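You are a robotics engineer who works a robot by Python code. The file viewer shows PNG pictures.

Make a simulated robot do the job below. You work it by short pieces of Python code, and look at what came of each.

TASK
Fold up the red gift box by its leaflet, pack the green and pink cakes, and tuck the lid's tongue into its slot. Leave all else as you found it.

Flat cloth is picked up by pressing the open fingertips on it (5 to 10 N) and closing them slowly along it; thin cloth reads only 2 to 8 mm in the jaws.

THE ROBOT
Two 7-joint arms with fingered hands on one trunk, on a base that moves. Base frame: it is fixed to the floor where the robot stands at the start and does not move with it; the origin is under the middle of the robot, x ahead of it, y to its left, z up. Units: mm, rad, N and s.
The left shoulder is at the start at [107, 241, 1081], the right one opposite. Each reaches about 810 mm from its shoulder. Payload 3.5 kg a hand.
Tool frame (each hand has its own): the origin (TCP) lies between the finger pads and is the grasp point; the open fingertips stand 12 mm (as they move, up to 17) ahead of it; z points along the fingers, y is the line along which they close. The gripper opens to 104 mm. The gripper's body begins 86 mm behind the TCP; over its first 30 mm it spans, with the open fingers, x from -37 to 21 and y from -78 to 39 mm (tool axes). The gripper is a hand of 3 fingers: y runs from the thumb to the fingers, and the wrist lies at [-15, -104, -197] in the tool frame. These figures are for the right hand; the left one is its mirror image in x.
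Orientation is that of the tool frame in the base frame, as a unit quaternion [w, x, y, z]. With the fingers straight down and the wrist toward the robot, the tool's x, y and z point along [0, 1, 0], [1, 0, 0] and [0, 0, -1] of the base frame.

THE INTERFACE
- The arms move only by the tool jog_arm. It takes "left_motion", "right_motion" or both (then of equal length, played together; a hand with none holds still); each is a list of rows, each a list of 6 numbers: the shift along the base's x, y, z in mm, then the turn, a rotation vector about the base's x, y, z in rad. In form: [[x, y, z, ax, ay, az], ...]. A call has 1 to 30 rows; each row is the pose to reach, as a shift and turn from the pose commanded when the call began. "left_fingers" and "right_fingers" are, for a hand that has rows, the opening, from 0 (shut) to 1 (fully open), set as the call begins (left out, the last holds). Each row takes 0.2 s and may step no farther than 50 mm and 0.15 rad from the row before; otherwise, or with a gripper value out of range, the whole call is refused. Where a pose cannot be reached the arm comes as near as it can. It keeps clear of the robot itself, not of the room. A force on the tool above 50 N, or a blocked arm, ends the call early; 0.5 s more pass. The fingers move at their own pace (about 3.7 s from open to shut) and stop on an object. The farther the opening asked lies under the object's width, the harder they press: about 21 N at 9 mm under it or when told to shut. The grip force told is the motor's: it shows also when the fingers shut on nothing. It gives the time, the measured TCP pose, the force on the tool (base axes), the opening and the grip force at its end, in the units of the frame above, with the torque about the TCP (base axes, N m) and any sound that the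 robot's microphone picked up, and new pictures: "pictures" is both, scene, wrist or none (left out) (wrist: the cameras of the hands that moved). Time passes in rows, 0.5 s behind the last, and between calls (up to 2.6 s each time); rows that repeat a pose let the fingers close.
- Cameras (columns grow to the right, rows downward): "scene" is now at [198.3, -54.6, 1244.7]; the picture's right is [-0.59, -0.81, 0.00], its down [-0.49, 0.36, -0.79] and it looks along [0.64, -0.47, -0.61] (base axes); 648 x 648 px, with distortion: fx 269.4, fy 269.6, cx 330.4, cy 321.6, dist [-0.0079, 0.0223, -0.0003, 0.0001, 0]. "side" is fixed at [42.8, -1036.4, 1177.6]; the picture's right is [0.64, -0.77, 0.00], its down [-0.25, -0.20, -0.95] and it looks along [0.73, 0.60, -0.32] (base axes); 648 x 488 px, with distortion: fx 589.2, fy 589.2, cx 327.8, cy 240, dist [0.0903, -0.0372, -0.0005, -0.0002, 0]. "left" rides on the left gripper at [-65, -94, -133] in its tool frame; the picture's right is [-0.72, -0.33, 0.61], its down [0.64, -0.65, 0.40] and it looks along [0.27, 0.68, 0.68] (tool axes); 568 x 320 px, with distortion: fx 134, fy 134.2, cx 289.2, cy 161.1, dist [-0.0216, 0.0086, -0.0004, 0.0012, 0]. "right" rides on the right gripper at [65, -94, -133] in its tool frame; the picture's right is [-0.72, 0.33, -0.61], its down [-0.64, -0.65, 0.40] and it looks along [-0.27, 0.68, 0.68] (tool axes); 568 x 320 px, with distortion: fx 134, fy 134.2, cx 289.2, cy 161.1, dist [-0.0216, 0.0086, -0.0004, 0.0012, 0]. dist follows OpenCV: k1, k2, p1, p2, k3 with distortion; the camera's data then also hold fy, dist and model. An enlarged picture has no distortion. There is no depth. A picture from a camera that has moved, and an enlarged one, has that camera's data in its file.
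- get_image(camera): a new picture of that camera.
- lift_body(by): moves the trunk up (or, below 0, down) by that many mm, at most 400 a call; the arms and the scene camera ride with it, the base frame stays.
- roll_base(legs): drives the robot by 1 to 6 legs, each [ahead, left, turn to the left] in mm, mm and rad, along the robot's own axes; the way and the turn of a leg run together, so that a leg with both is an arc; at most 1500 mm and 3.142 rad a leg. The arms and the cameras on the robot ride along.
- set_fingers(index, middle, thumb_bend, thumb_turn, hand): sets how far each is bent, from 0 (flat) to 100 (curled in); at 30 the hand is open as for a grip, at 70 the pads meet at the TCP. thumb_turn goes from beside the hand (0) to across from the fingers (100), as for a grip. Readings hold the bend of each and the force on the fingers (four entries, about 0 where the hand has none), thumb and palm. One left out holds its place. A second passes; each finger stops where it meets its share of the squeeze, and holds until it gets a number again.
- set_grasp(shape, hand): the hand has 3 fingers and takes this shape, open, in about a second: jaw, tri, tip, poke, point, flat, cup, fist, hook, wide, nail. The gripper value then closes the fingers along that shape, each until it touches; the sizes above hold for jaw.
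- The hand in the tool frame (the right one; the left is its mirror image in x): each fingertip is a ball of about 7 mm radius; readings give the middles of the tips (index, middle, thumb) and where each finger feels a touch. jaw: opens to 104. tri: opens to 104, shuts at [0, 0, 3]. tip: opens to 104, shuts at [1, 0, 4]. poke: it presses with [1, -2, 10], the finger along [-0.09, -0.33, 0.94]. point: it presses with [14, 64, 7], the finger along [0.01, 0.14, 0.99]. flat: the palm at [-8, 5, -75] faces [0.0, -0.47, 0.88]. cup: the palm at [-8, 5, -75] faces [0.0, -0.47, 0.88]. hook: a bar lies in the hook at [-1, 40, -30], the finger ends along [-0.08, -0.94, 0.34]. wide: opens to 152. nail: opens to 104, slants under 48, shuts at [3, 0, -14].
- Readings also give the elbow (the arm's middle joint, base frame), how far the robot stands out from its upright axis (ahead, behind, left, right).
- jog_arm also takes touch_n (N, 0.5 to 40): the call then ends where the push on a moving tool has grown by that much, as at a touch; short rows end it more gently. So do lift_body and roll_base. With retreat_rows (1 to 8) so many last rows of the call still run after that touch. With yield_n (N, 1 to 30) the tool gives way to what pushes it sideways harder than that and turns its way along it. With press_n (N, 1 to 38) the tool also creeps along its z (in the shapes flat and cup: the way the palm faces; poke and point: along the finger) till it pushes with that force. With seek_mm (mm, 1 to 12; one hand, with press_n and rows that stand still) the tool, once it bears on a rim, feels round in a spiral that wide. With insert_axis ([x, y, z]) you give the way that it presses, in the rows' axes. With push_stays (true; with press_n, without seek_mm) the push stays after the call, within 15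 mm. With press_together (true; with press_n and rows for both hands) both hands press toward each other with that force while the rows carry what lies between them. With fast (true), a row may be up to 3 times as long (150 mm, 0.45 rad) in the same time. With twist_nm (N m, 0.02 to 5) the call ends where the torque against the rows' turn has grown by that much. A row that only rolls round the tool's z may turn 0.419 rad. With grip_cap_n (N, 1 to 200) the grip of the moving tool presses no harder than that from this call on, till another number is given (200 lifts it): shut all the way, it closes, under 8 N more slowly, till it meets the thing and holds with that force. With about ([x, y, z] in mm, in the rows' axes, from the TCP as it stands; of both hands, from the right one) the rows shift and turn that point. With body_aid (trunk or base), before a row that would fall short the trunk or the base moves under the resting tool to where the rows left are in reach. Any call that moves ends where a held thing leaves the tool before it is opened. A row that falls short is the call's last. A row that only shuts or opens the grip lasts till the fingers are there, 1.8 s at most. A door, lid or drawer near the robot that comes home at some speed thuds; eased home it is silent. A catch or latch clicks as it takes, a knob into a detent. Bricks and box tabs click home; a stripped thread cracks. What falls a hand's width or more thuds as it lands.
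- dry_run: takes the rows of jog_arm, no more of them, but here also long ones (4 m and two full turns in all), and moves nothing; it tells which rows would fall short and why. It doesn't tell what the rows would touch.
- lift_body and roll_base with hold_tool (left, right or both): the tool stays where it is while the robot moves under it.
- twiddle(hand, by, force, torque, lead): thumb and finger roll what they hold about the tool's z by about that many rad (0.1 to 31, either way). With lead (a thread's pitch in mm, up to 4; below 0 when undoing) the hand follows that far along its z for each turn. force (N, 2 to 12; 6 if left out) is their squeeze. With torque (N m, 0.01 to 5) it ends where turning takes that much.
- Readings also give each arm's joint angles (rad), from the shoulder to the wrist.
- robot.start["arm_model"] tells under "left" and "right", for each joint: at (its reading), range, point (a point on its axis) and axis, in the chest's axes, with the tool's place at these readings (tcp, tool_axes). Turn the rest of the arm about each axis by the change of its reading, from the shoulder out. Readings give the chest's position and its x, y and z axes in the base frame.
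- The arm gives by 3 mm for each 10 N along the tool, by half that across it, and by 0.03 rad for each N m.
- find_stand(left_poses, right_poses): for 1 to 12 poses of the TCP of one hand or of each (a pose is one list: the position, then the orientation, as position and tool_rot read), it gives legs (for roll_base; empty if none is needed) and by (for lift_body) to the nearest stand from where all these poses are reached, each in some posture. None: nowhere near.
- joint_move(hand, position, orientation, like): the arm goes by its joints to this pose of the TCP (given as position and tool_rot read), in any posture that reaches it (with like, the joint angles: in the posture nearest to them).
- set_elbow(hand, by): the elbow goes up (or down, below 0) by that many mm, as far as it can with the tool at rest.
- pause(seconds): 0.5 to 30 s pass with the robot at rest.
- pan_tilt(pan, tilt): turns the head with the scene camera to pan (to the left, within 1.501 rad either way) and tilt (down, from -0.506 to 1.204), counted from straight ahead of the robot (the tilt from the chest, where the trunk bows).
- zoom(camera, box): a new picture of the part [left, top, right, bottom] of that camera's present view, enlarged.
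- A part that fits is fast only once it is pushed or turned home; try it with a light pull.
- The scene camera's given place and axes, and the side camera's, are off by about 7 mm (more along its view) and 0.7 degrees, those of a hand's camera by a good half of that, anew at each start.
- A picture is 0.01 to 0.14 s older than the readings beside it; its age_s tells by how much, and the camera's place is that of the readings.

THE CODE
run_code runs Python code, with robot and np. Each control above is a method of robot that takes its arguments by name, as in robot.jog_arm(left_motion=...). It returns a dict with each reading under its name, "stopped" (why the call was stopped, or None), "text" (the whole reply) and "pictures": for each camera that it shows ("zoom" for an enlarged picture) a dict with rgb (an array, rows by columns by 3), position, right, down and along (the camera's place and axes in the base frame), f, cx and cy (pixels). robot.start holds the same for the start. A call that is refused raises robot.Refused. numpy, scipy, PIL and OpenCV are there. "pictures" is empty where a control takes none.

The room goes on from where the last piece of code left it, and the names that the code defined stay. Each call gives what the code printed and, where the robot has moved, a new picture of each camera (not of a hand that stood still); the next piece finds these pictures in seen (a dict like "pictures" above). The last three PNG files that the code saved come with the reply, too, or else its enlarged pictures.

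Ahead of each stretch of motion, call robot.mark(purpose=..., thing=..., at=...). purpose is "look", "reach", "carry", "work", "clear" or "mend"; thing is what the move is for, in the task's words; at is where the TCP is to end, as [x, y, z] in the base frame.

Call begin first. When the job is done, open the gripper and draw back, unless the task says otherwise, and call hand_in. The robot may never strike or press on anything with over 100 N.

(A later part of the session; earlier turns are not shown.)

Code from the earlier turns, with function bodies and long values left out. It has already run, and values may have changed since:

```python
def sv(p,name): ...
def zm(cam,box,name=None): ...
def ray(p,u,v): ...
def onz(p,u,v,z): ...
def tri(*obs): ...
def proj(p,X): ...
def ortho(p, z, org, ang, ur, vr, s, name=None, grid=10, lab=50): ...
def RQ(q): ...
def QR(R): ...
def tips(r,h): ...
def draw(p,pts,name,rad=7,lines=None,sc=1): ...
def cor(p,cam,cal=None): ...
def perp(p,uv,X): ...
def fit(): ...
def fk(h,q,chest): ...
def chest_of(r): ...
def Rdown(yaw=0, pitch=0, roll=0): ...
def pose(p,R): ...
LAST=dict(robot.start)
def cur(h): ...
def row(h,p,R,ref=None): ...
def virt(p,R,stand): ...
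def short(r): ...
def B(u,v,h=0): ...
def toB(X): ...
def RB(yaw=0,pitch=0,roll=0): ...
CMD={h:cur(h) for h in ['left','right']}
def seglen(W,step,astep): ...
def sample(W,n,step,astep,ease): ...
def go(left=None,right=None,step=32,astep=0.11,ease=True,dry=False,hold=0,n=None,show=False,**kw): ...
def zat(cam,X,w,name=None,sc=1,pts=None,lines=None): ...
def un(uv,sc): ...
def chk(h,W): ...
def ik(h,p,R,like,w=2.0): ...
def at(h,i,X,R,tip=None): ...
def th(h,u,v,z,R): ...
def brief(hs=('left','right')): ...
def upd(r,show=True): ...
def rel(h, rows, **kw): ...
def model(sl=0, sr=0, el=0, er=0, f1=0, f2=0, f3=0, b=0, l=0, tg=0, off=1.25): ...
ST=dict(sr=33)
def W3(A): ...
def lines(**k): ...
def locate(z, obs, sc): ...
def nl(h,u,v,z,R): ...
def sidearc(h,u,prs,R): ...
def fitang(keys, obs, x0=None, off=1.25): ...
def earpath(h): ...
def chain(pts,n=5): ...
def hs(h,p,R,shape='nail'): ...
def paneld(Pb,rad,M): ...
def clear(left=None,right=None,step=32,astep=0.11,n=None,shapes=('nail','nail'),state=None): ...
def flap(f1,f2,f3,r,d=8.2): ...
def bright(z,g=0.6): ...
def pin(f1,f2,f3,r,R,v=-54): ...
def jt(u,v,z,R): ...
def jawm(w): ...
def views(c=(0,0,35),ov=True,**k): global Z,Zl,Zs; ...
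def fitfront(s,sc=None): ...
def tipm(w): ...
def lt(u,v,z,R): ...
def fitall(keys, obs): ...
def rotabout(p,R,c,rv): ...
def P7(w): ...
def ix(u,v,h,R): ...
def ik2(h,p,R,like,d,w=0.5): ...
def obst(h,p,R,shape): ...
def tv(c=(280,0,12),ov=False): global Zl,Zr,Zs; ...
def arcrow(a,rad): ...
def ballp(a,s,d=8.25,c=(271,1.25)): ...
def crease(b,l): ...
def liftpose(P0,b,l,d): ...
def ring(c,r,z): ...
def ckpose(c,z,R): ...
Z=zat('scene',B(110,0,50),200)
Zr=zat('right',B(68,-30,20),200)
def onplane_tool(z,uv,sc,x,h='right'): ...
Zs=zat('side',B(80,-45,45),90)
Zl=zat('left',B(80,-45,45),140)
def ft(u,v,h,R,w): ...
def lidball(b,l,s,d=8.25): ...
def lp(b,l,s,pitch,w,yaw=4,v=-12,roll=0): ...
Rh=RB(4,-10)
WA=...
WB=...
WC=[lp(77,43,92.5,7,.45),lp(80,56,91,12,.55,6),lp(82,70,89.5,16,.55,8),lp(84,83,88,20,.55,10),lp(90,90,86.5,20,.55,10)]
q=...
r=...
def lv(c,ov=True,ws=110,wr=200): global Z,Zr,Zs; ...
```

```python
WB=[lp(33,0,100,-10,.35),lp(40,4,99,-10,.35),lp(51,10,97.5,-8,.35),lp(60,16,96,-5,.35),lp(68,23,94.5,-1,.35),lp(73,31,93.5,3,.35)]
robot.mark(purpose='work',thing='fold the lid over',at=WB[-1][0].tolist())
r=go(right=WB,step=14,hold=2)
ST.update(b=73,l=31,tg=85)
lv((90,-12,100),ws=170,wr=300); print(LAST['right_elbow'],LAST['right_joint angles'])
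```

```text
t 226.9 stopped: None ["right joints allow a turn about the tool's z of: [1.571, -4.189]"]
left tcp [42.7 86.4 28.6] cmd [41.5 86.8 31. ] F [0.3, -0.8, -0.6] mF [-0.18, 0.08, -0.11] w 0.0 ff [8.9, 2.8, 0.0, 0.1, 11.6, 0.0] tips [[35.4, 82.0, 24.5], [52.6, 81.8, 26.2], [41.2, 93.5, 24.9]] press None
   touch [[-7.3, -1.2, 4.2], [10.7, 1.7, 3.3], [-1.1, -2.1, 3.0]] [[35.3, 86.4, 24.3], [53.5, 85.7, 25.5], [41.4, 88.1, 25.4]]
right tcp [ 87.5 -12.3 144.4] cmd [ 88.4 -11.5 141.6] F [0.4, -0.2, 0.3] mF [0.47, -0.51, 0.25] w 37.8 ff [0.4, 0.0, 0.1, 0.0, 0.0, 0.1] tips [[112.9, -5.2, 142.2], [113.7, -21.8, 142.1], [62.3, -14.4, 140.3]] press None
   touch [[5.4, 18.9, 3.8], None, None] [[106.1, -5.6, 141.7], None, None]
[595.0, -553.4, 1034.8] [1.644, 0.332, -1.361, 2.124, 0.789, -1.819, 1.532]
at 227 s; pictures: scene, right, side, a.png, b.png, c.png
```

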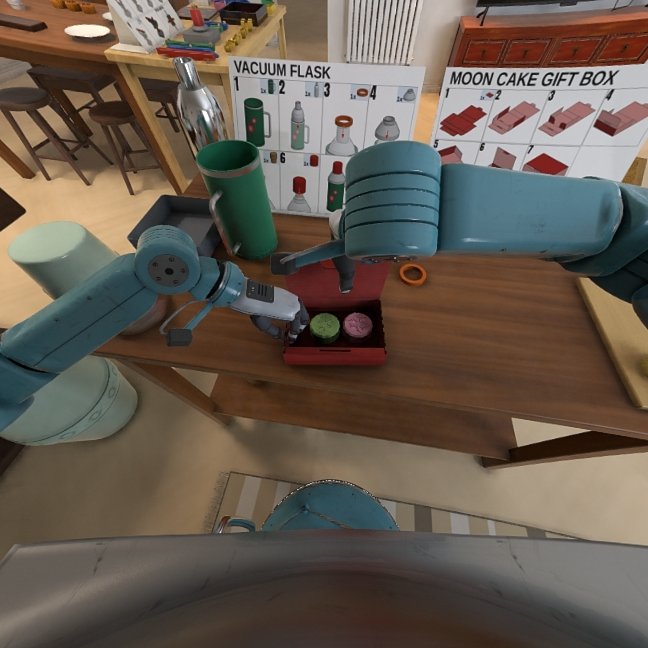

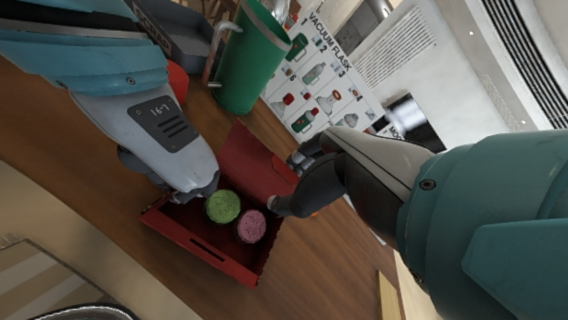

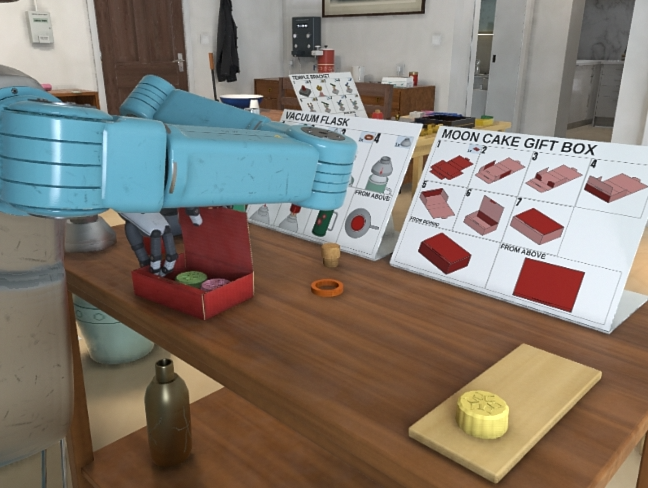

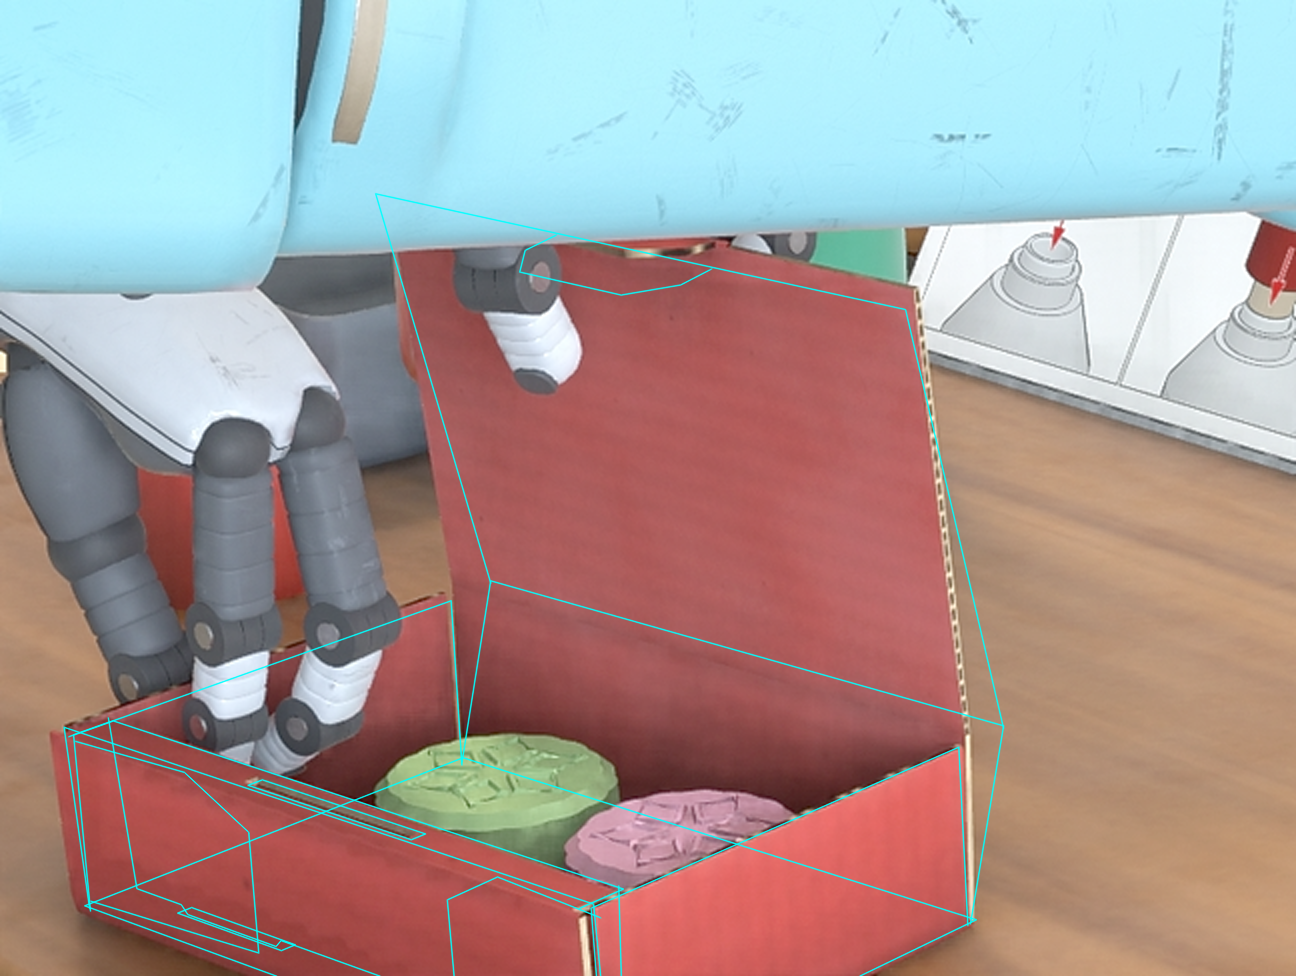

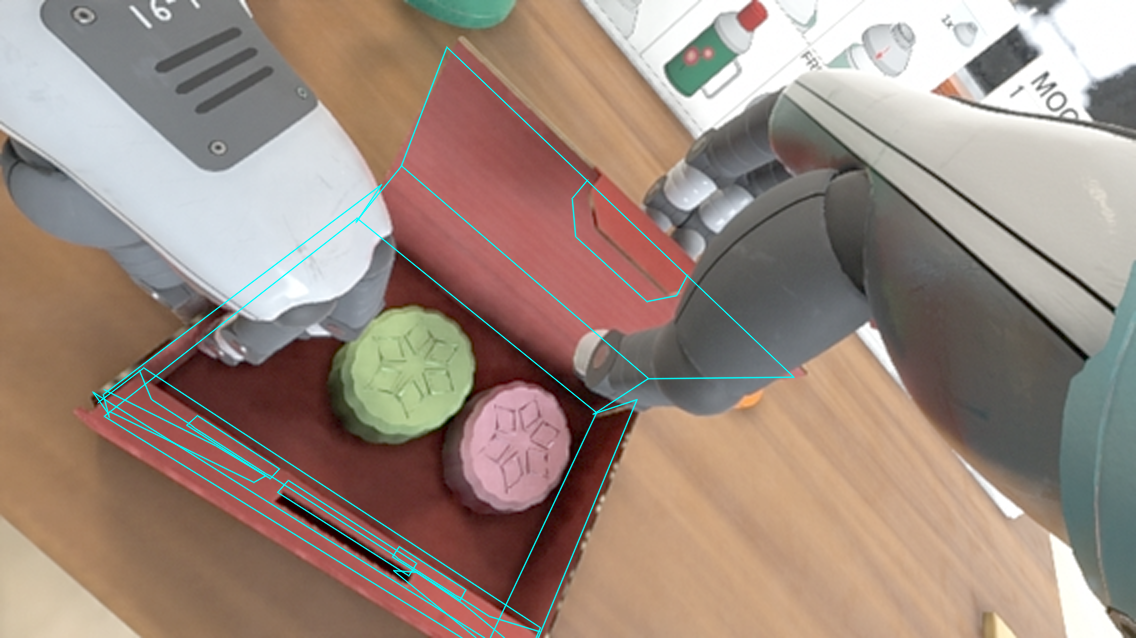

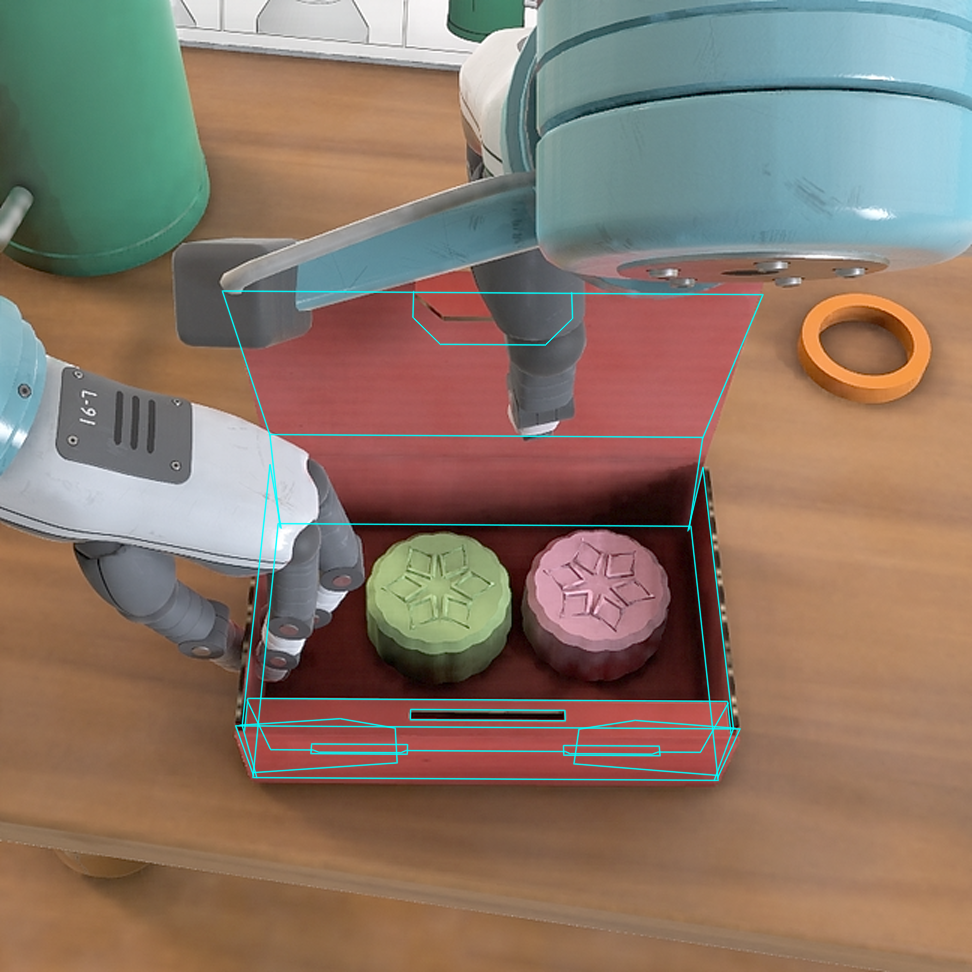

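```python
pl,Rl=CMD['left']; ul=toB(pl)
WL=[(B(ul[0]-2,ul[1],52),Rl),(B(ul[0]-3,ul[1]+8,70),Rl),(B(ul[0]-4,ul[1]+40,72),Rl),(B(ul[0]-5,ul[1]+70,66),Rl)]
ST.update(b=88,l=9); clear(left=WL,shapes=(jawm(26),jawm(37)),step=16)
robot.mark(purpose='clear',thing="tray's left wall",at=WL[-1][0].tolist())
r=go(left=[CMD['left']],n=1,left_fingers=0.25)
if not r['stopped']: r=go(left=WL,step=16)
lv((90,-12,70),ws=170,wr=300)
```

```text
0 hands 62  | left [41. 87. 41.] [('sideL', 10), ('inner', 18)]
 1 hands 57  | left [39. 88. 55.] [('sideL', 10), ('top', 17)]
 2 hands 58  | left [38. 96. 70.] [('sideL', 16), ('top', 23)]
 3 hands 76  | left [ 38. 115.  71.] [('sideL', 16), ('top', 25)]
 4 hands 92  | left [ 37. 133.  71.] [('sideL', 25), ('top', 33)]
 5 hands 107  | left [ 37. 147.  68.] [('sideL', 35), ('inner', 42)]
 6 hands 117  | left [ 37. 157.  66.] [('sideL', 44), ('inner', 50)]
t 228.7 stopped: None ["left joints allow a turn about the tool's z of: [2.094, -1.571]"]
left tcp [42.6 86.3 28.7] cmd [41.5 86.8 31. ] F [0.8, 0.3, 0.2] mF [-0.04, -0.3, 0.01] w 27.3 ff [0.0, 0.1, 0.1, 0.0, 0.0, 0.0] tips [[38.8, 65.1, 26.6], [55.8, 67.8, 26.2], [40.3, 106.6, 24.5]] press None
right tcp [ 87.6 -12.2 144.3] cmd [ 88.4 -11.5 141.6] F [-0.1, 0.3, 0.6] mF [0.34, 0.33, 0.19] w 36.7 ff [0.3, 0.0, 0.0, 0.1, 0.0, 0.0] tips [[113.0, -5.1, 142.0], [113.8, -21.7, 142.0], [62.4, -14.4, 140.2]] press None
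   touch [[5.9, 19.0, 5.6], None, None] [[106.4, -5.0, 139.8], None, None]
t 230.4 stopped: None ["left joints allow a turn about the tool's z of: [2.967, -1.745]"]
left tcp [ 37.9 157.9  64.6] cmd [ 36.5 156.8  66. ] F [-0.3, -0.1, -0.3] mF None w 27.3 ff [0.0, 0.0, 0.0, 0.1, 0.1, 0.0] tips [[34.1, 136.6, 62.5], [51.1, 139.4, 62.1], [35.6, 178.2, 60.4]] press None
right tcp [ 87.6 -12.3 144.3] cmd [ 88.4 -11.5 141.6] F [0.6, 0.8, 0.5] mF None w 37.8 ff [0.5, 0.0, 0.1, 0.1, 0.1, 0.0] tips [[113.0, -5.2, 142.0], [113.7, -21.8, 142.0], [62.4, -14.5, 140.2]] press None
   touch [[5.4, 17.9, 4.0], None, None] [[105.2, -5.6, 141.3], None, None]
at 230 s; pictures: scene, left, side, a.png, b.png, c.png
```

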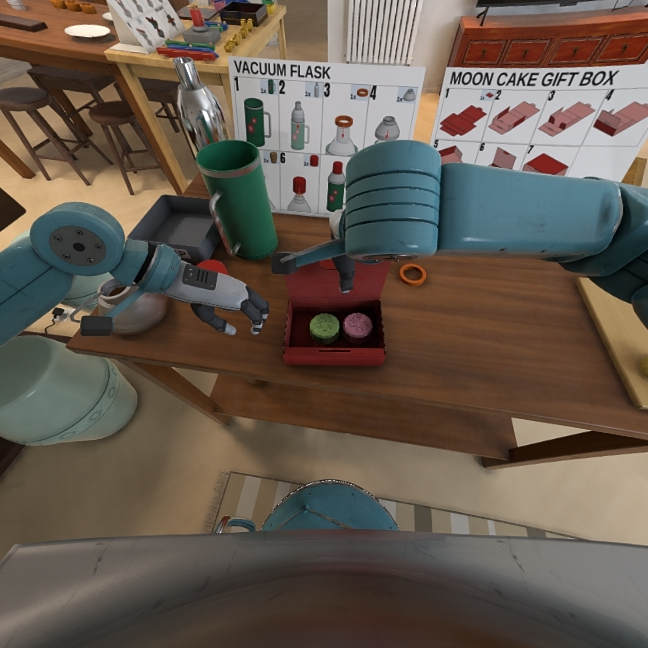

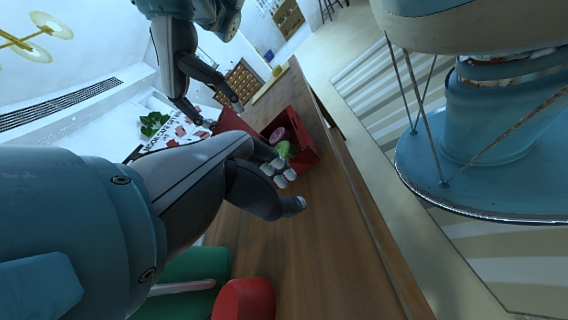

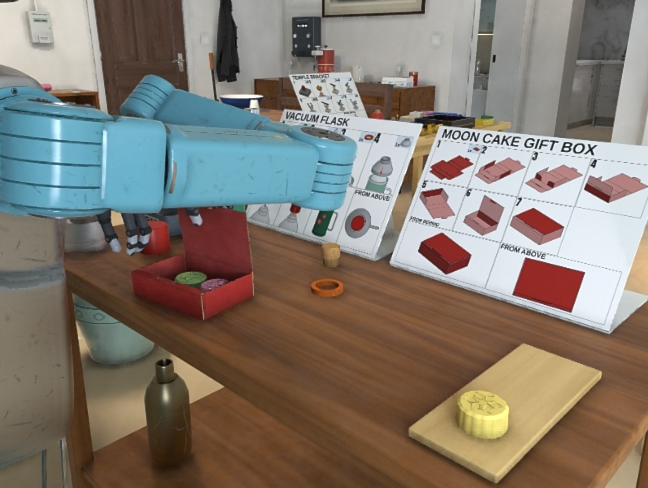

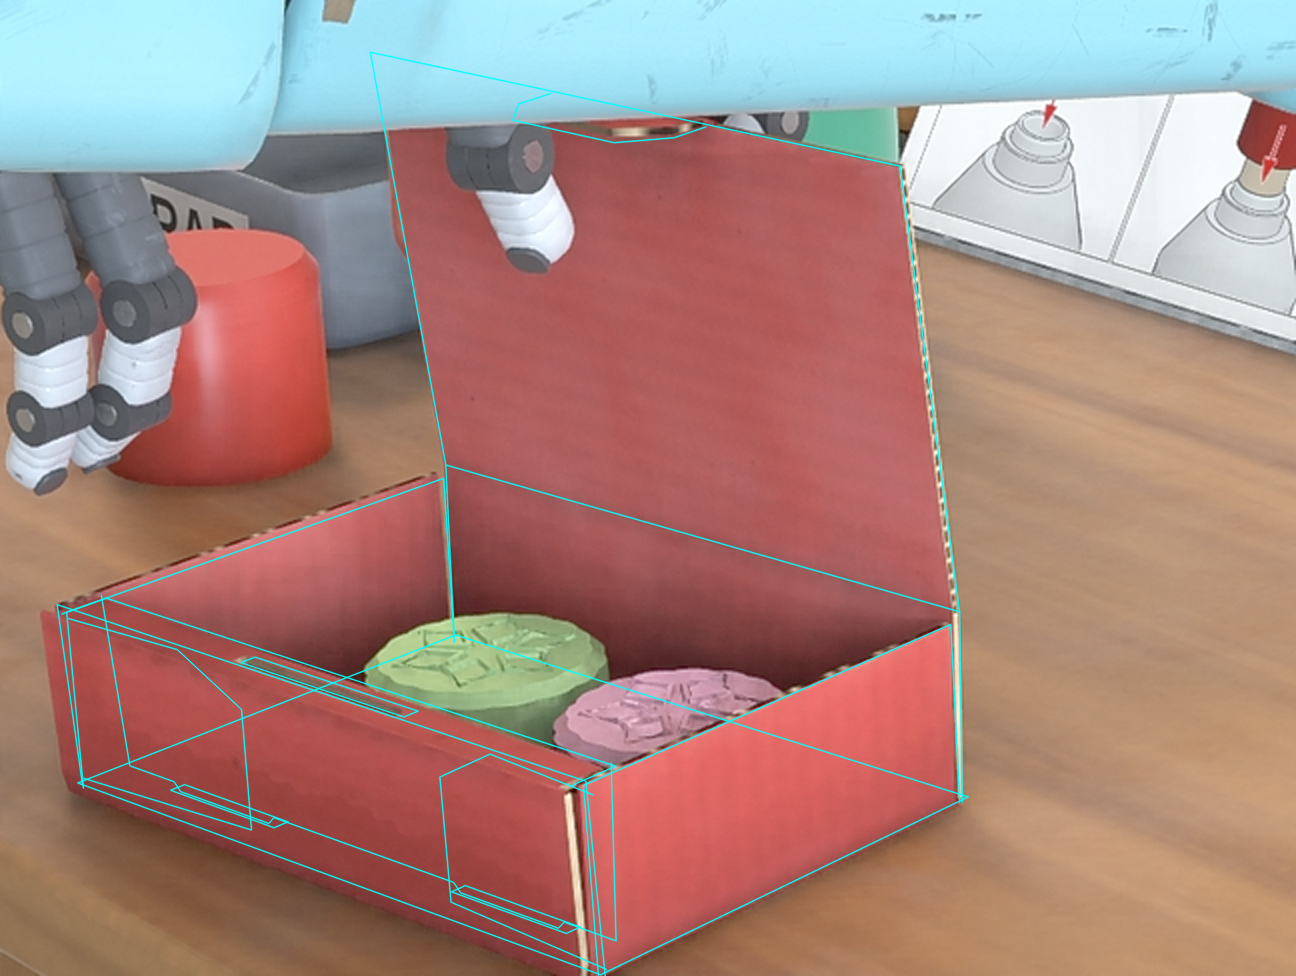

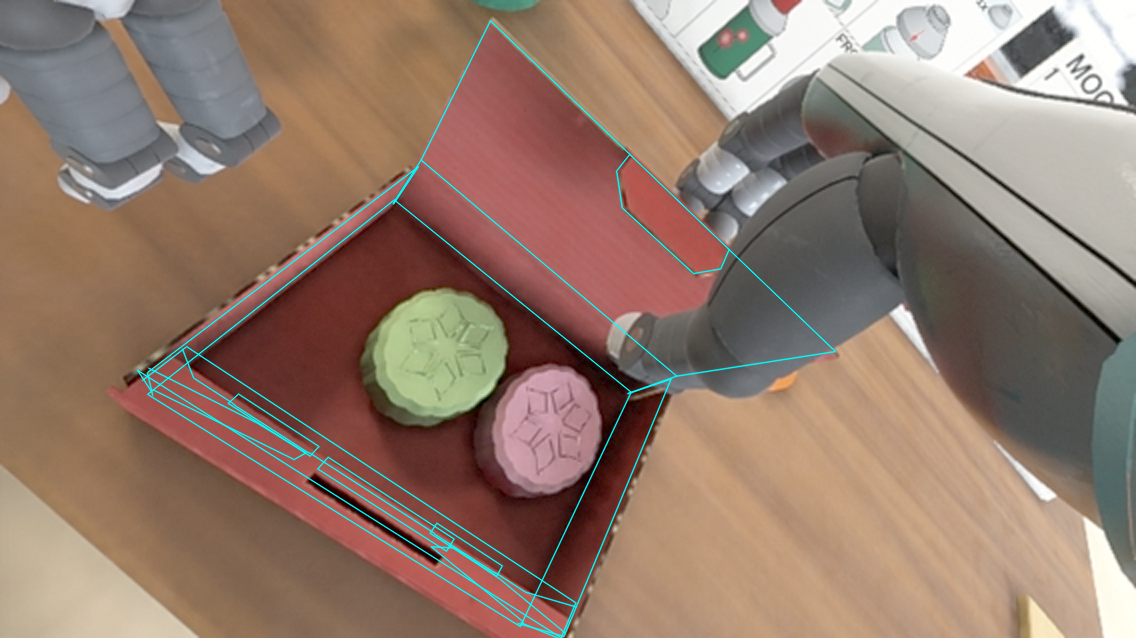

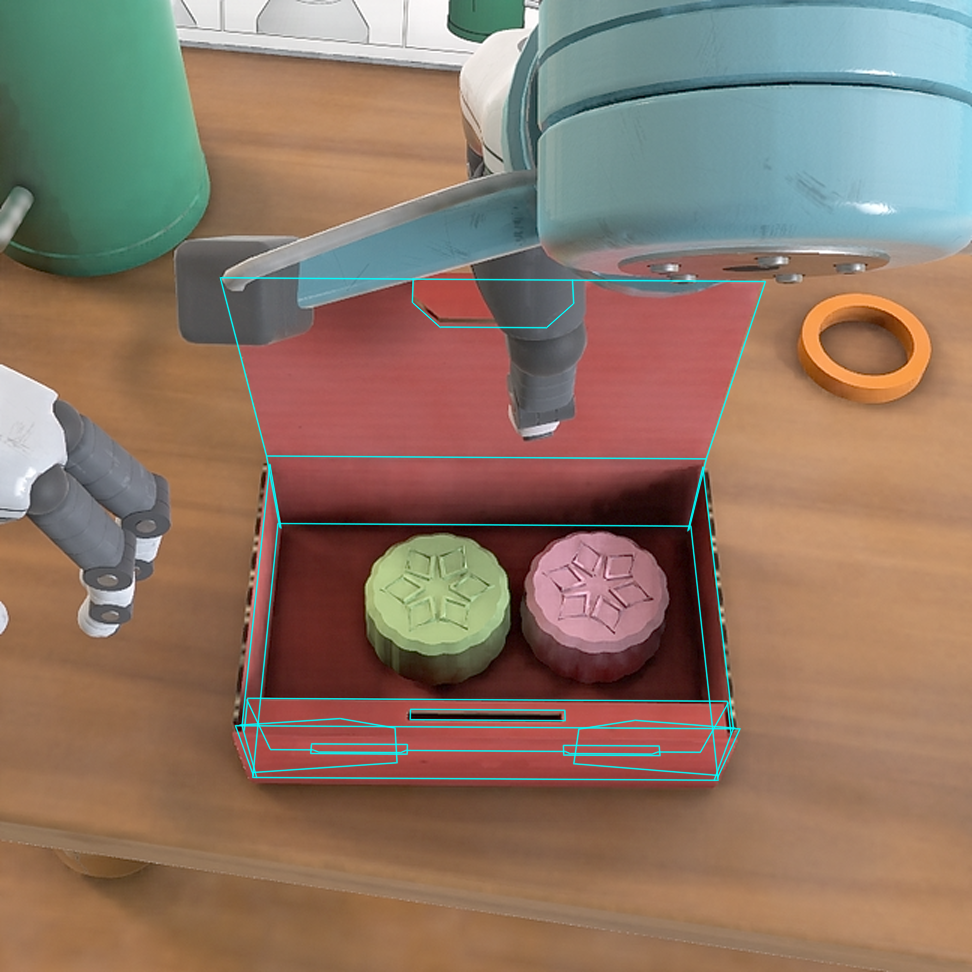

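```python
robot.mark(purpose='work',thing='fold the lid down',at=B(5,-14,70).tolist())
r=upd(robot.roll_base(legs=[[-85,0,0]],hold_tool='both'),False); print(r['stopped'],r['robot x, y, heading'],r['t']); brief()
print(LAST['right_elbow'],LAST['right_joint angles'], np.degrees((cur('right')[1]*CMD['right'][1].inv()).as_rotvec()))
WC=[lp(88,22,93,6,.41),lp(88,36,91,10,.48,5),lp(87,50,89.5,14,.55,6),lp(86,63,88,18,.55,7),lp(85,74,87,20,.55,8),lp(85,83,86,20,.55,8),lp(90,90,84.5,20,.55,8)]
CMD['right']=cur('right'); chk('right',WC)
lv((90,-12,70),ws=170,wr=300)
```

```text
None [89.3, -276.6, 0.075] 232.8
left tcp [ 38.4 158.6  63.5] cmd [ 36.5 156.8  66. ] F [0.0, 0.5, -0.3] mF None w 27.3 ff [0.0, 0.0, 0.0, 0.0, 0.0, 0.1] tips [[34.6, 137.3, 61.4], [51.6, 140.0, 61.0], [36.2, 178.9, 59.3]] press None
right tcp [ 90.5  -9.3 142.7] cmd [ 88.4 -11.5 141.6] F [-0.1, -0.1, -0.4] mF None w 37.5 ff [0.4, 0.0, 0.1, 0.1, 0.0, 0.1] tips [[116.0, -2.0, 140.5], [116.7, -18.8, 140.4], [65.3, -11.5, 138.6]] press None
   touch [[6.3, 19.3, 4.4], None, None] [[109.5, -1.6, 139.4], None, None]
[513.3, -557.0, 1043.7] [1.672, 0.319, -1.358, 1.806, 0.784, -1.606, 1.318] [ 0.2 -0.2  0.1]
every row is in reach
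at 233 s; pictures: scene, side, a.png, b.png, c.png
```

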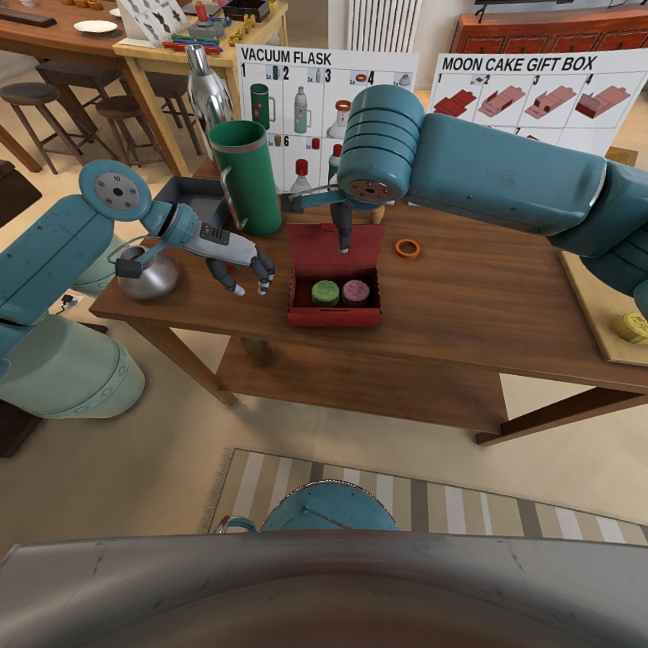

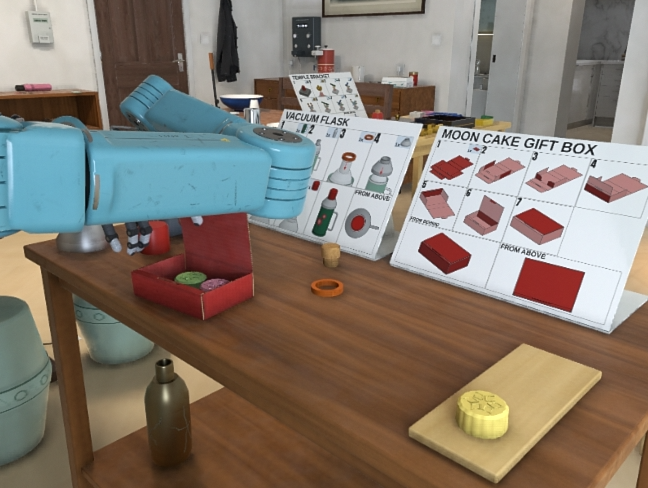

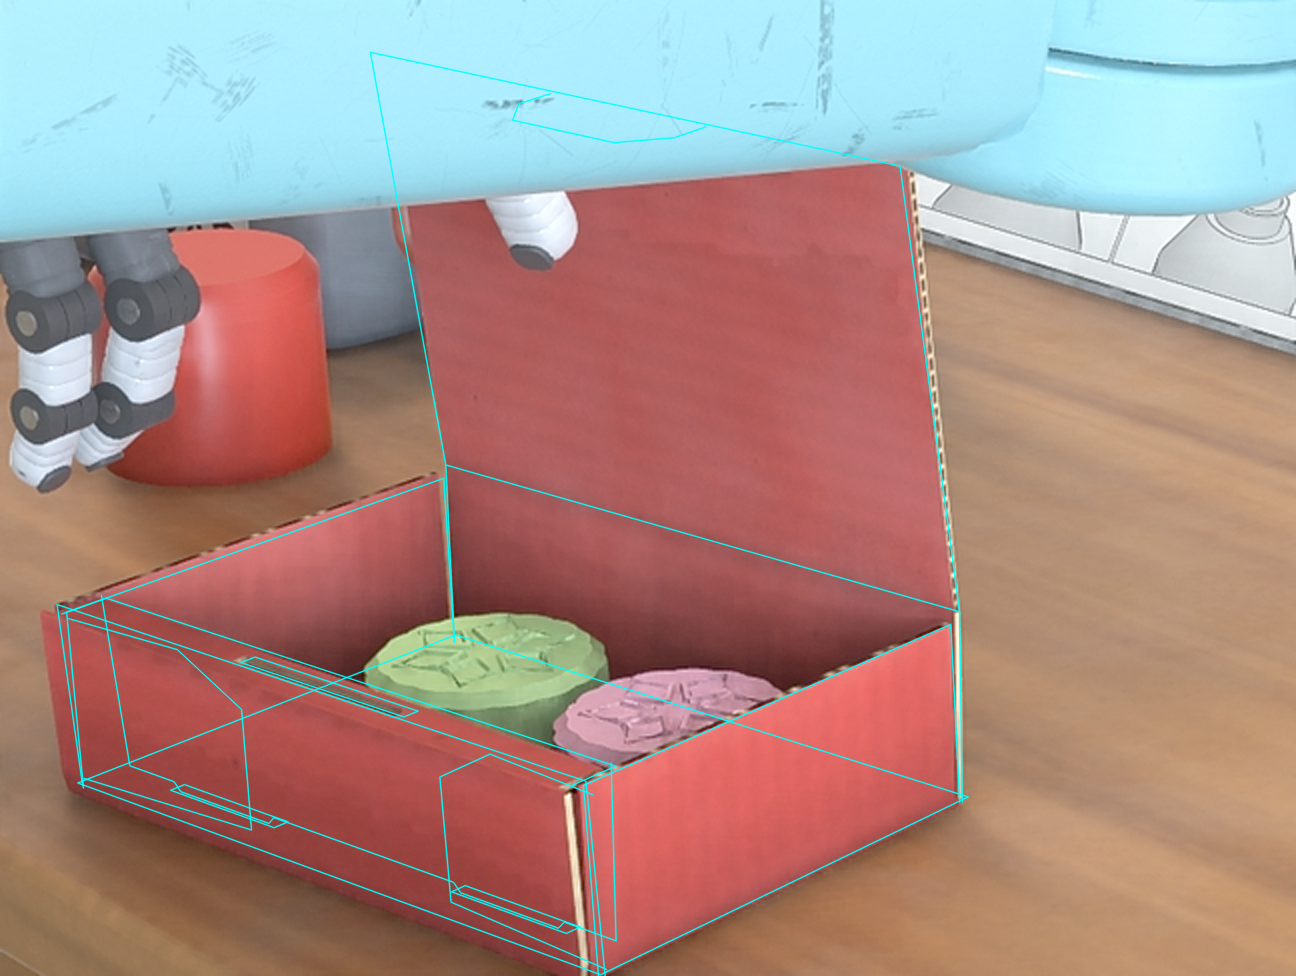

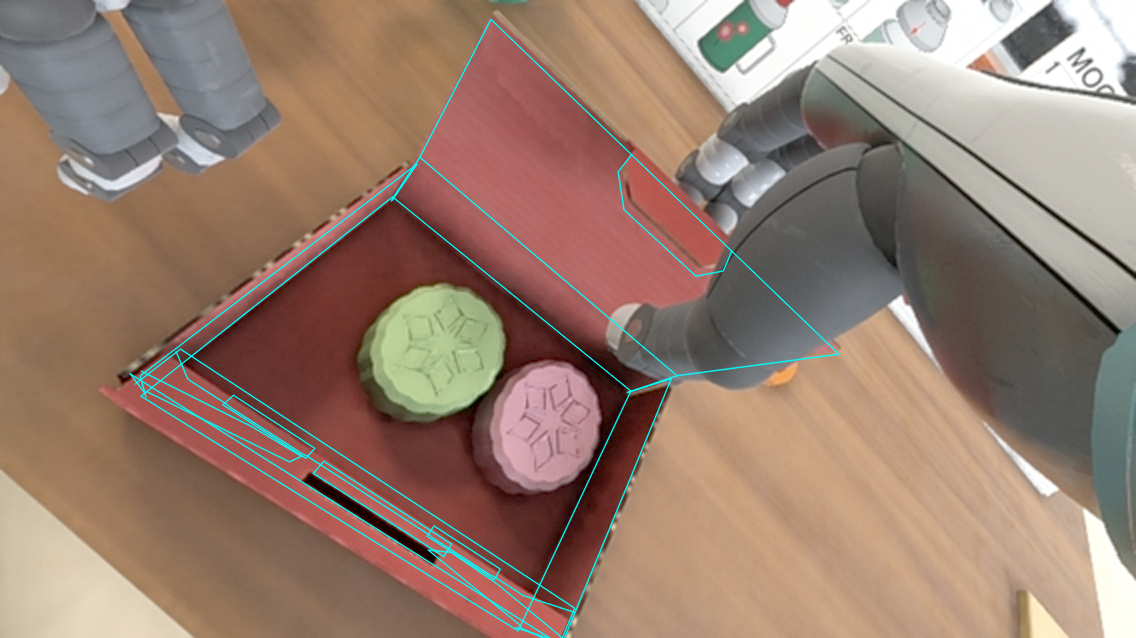

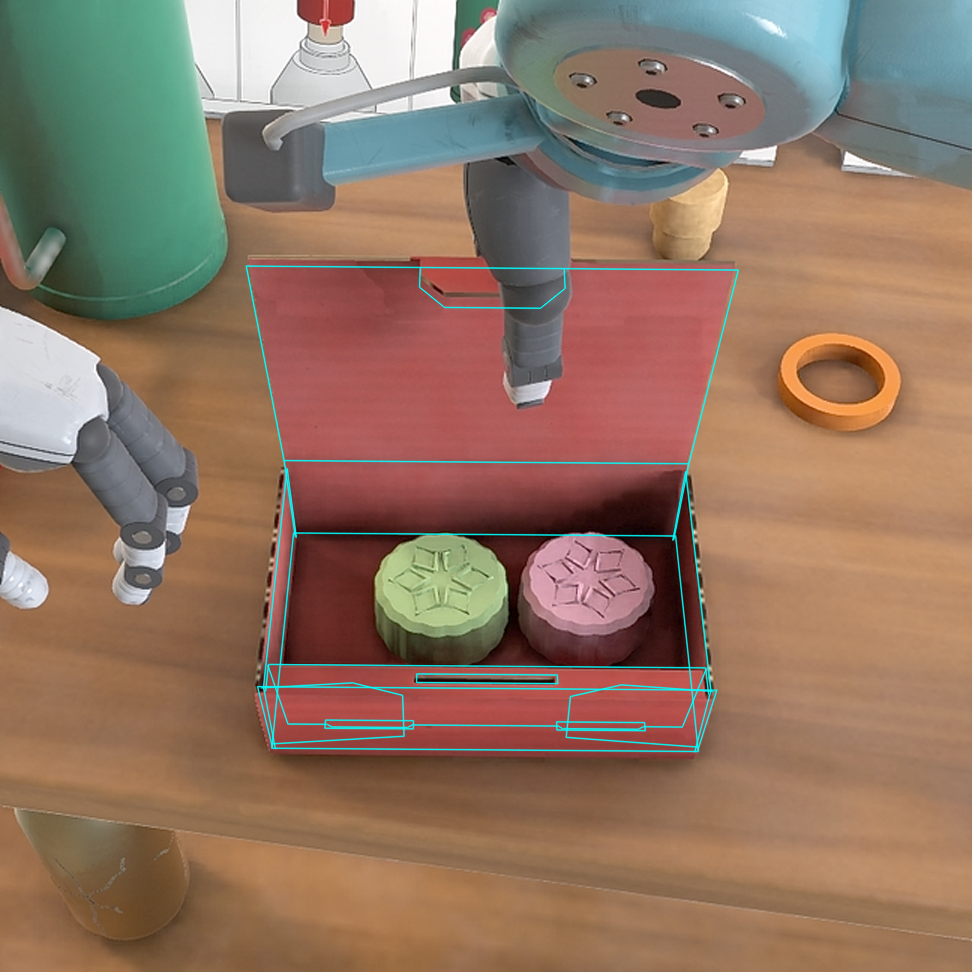

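```python
r=go(right=WC[:5],step=11,right_fingers=0.55)
def sv3(c=(6,0,55),ov=False,ws=70,wr=110,wl=70):
    global Z,Zs,Zr,Zl
    M=model(**ST,off=-1.25); L=[W3(M[k]) for k in ('slotT','tongue','lid')] if ov else None
    Zs=zat('side',B(*c),ws); draw(bright(Zs,.7),None,'a.png',sc=2,lines=L)
    Zr=zat('right',B(*c),wr); draw(bright(Zr),None,'b.png',sc=2,lines=L)
    Zl=zat('left',B(*c),wl); draw(bright(Zl),None,'c.png',sc=2,lines=L)
sv3(c=(35,-10,55),ws=140,wr=200,wl=130)
```

```text
t 235.4 stopped: None ["right joints allow a turn about the tool's z of: [0.349, -1.396]"]
left tcp [ 38.3 158.7  63.3] cmd [ 36.5 156.8  66. ] F [-0.5, 0.1, 0.4] mF None w 27.3 ff [0.0, 0.1, 0.0, 0.1, 0.1, 0.0] tips [[34.5, 137.4, 61.2], [51.5, 140.1, 60.8], [36.1, 179.0, 59.1]] press None
right tcp [  6.2 -14.3  78.6] cmd [  5.7 -14.6  78.4] F [2.7, -0.1, 2.1] mF None w 56.8 ff [1.6, 0.5, 0.0, 0.0, 0.0, 0.1] tips [[40.4, -3.0, 86.6], [43.1, -20.5, 87.4], [-27.6, -18.9, 63.8]] press None
   touch [[6.4, 30.6, 3.5], [-9.2, 30.0, 3.5], None] [[35.0, -3.8, 85.7], [36.6, -19.3, 85.5], None]
at 235 s; pictures: scene, right, side, a.png, b.png, c.png
```

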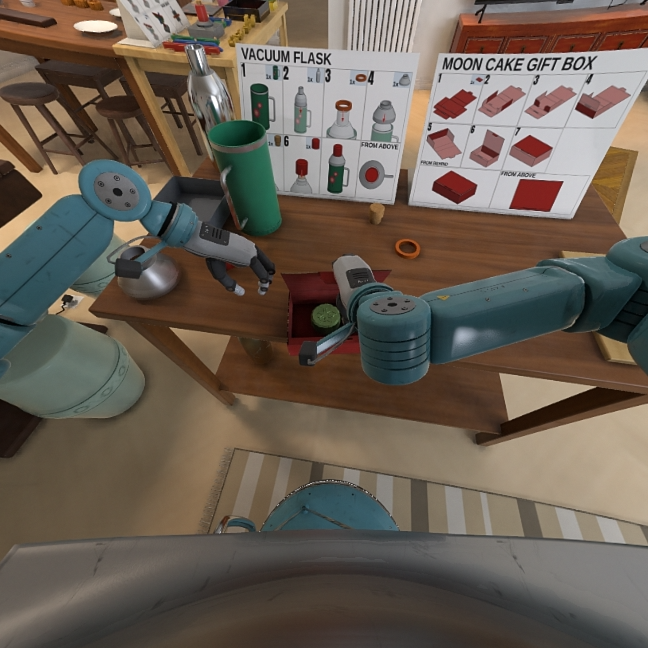

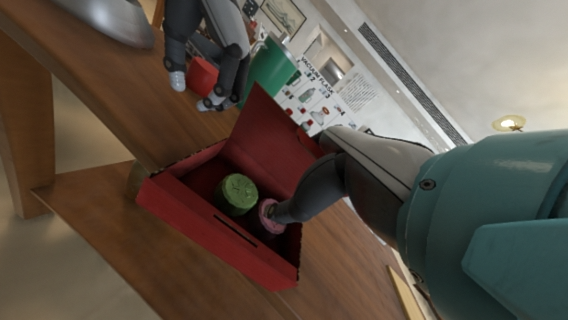

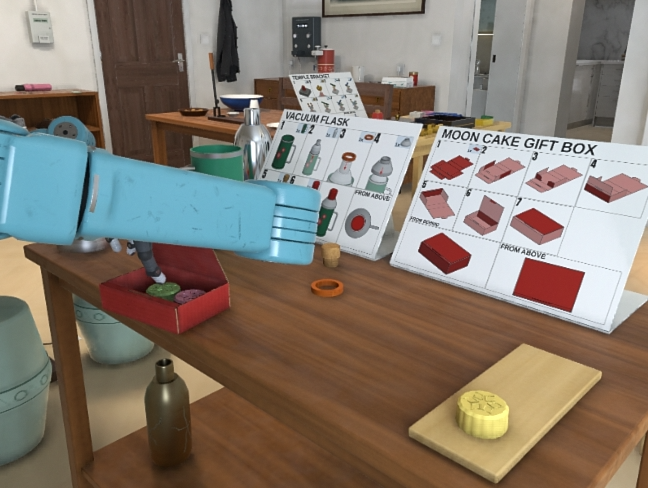

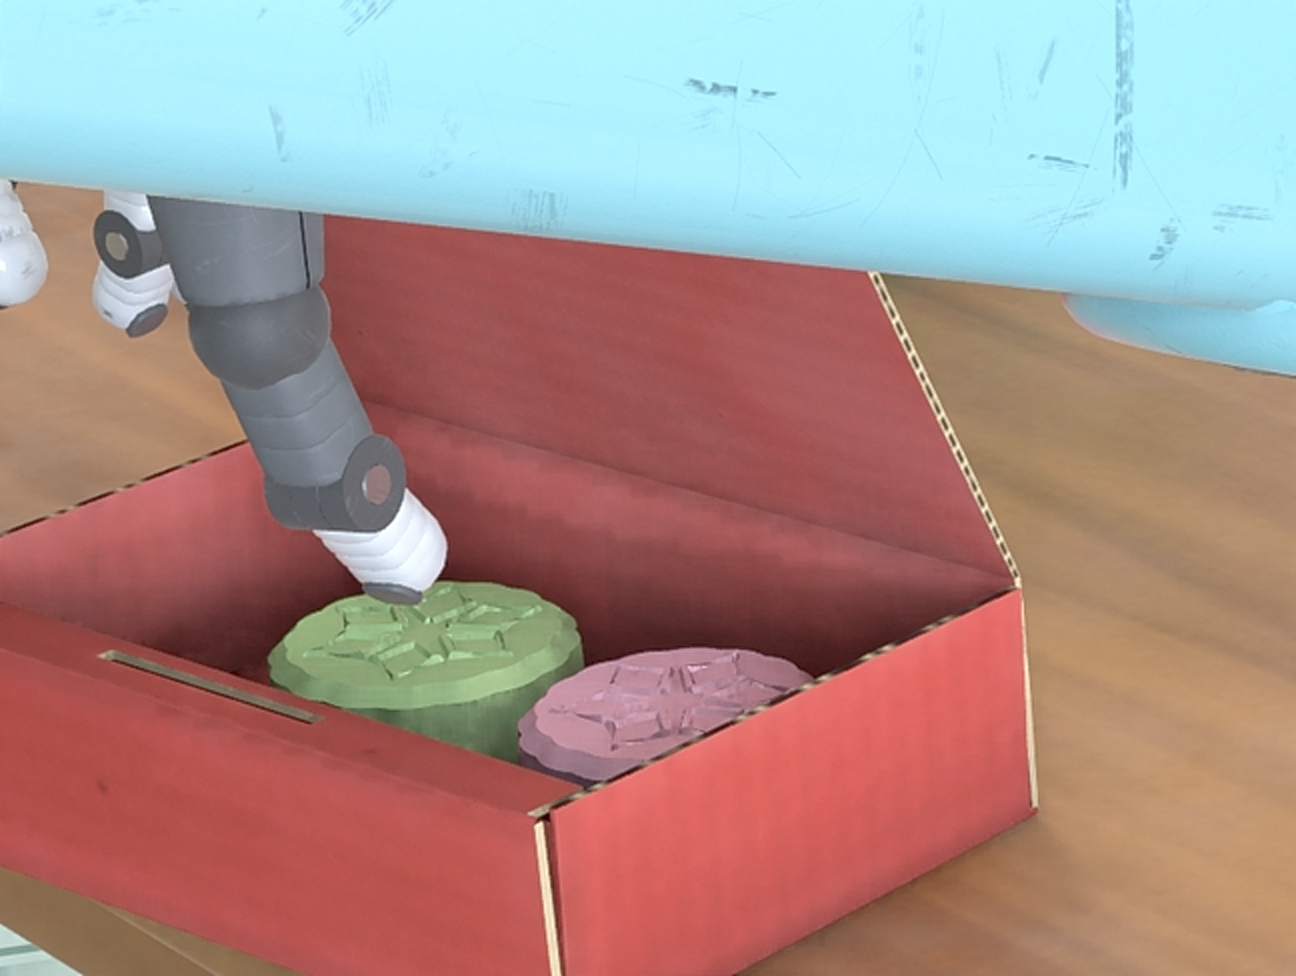

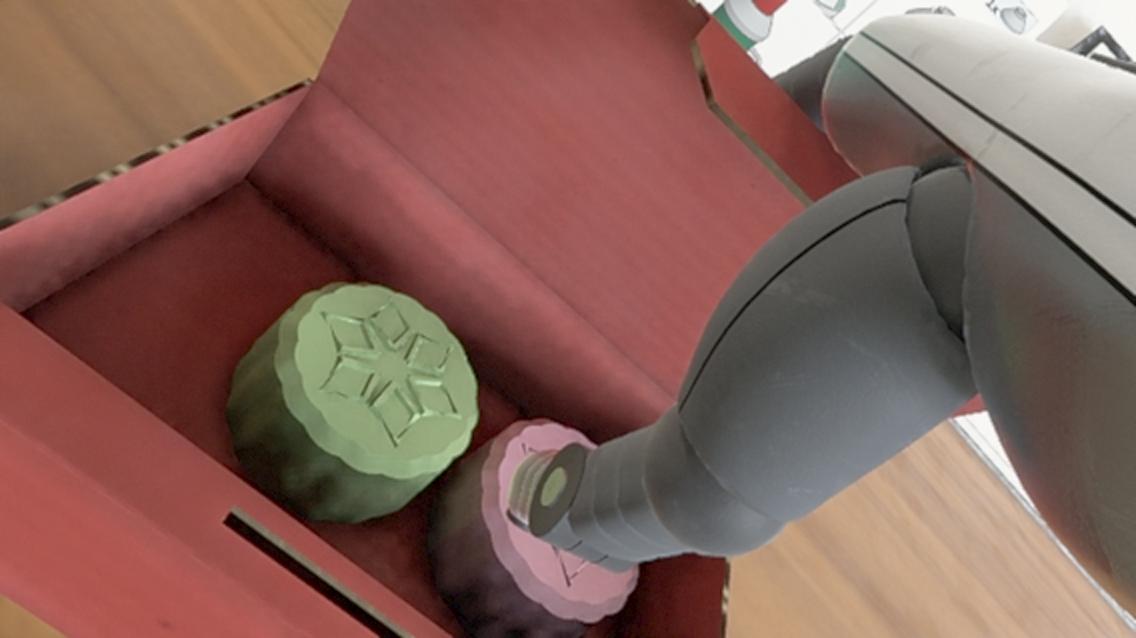

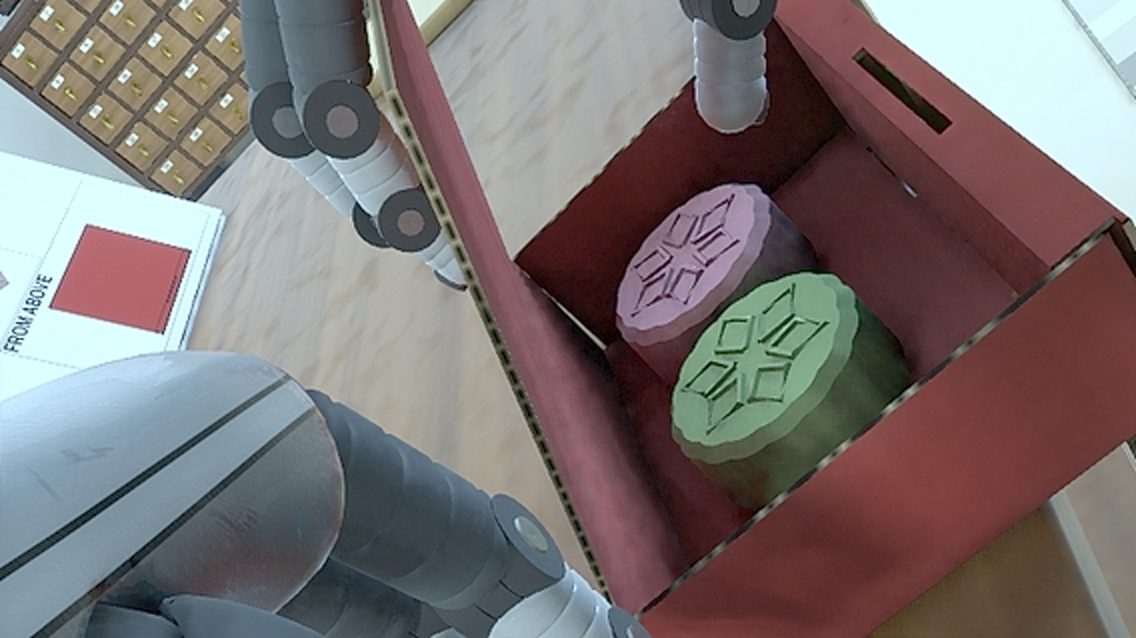

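```python
Zs=zat('side',B(-10,0,45),170); draw(bright(Zs,.7),None,'a.png',sc=2)
Zr=zat('right',B(-10,0,55),340); draw(bright(Zr),None,'b.png',sc=2)
Z=zat('scene',B(0,0,50),170); draw(bright(Z,.7),None,'c.png',sc=1.5)
```

```text
at 235 s; pictures: a.png, b.png, c.png
```

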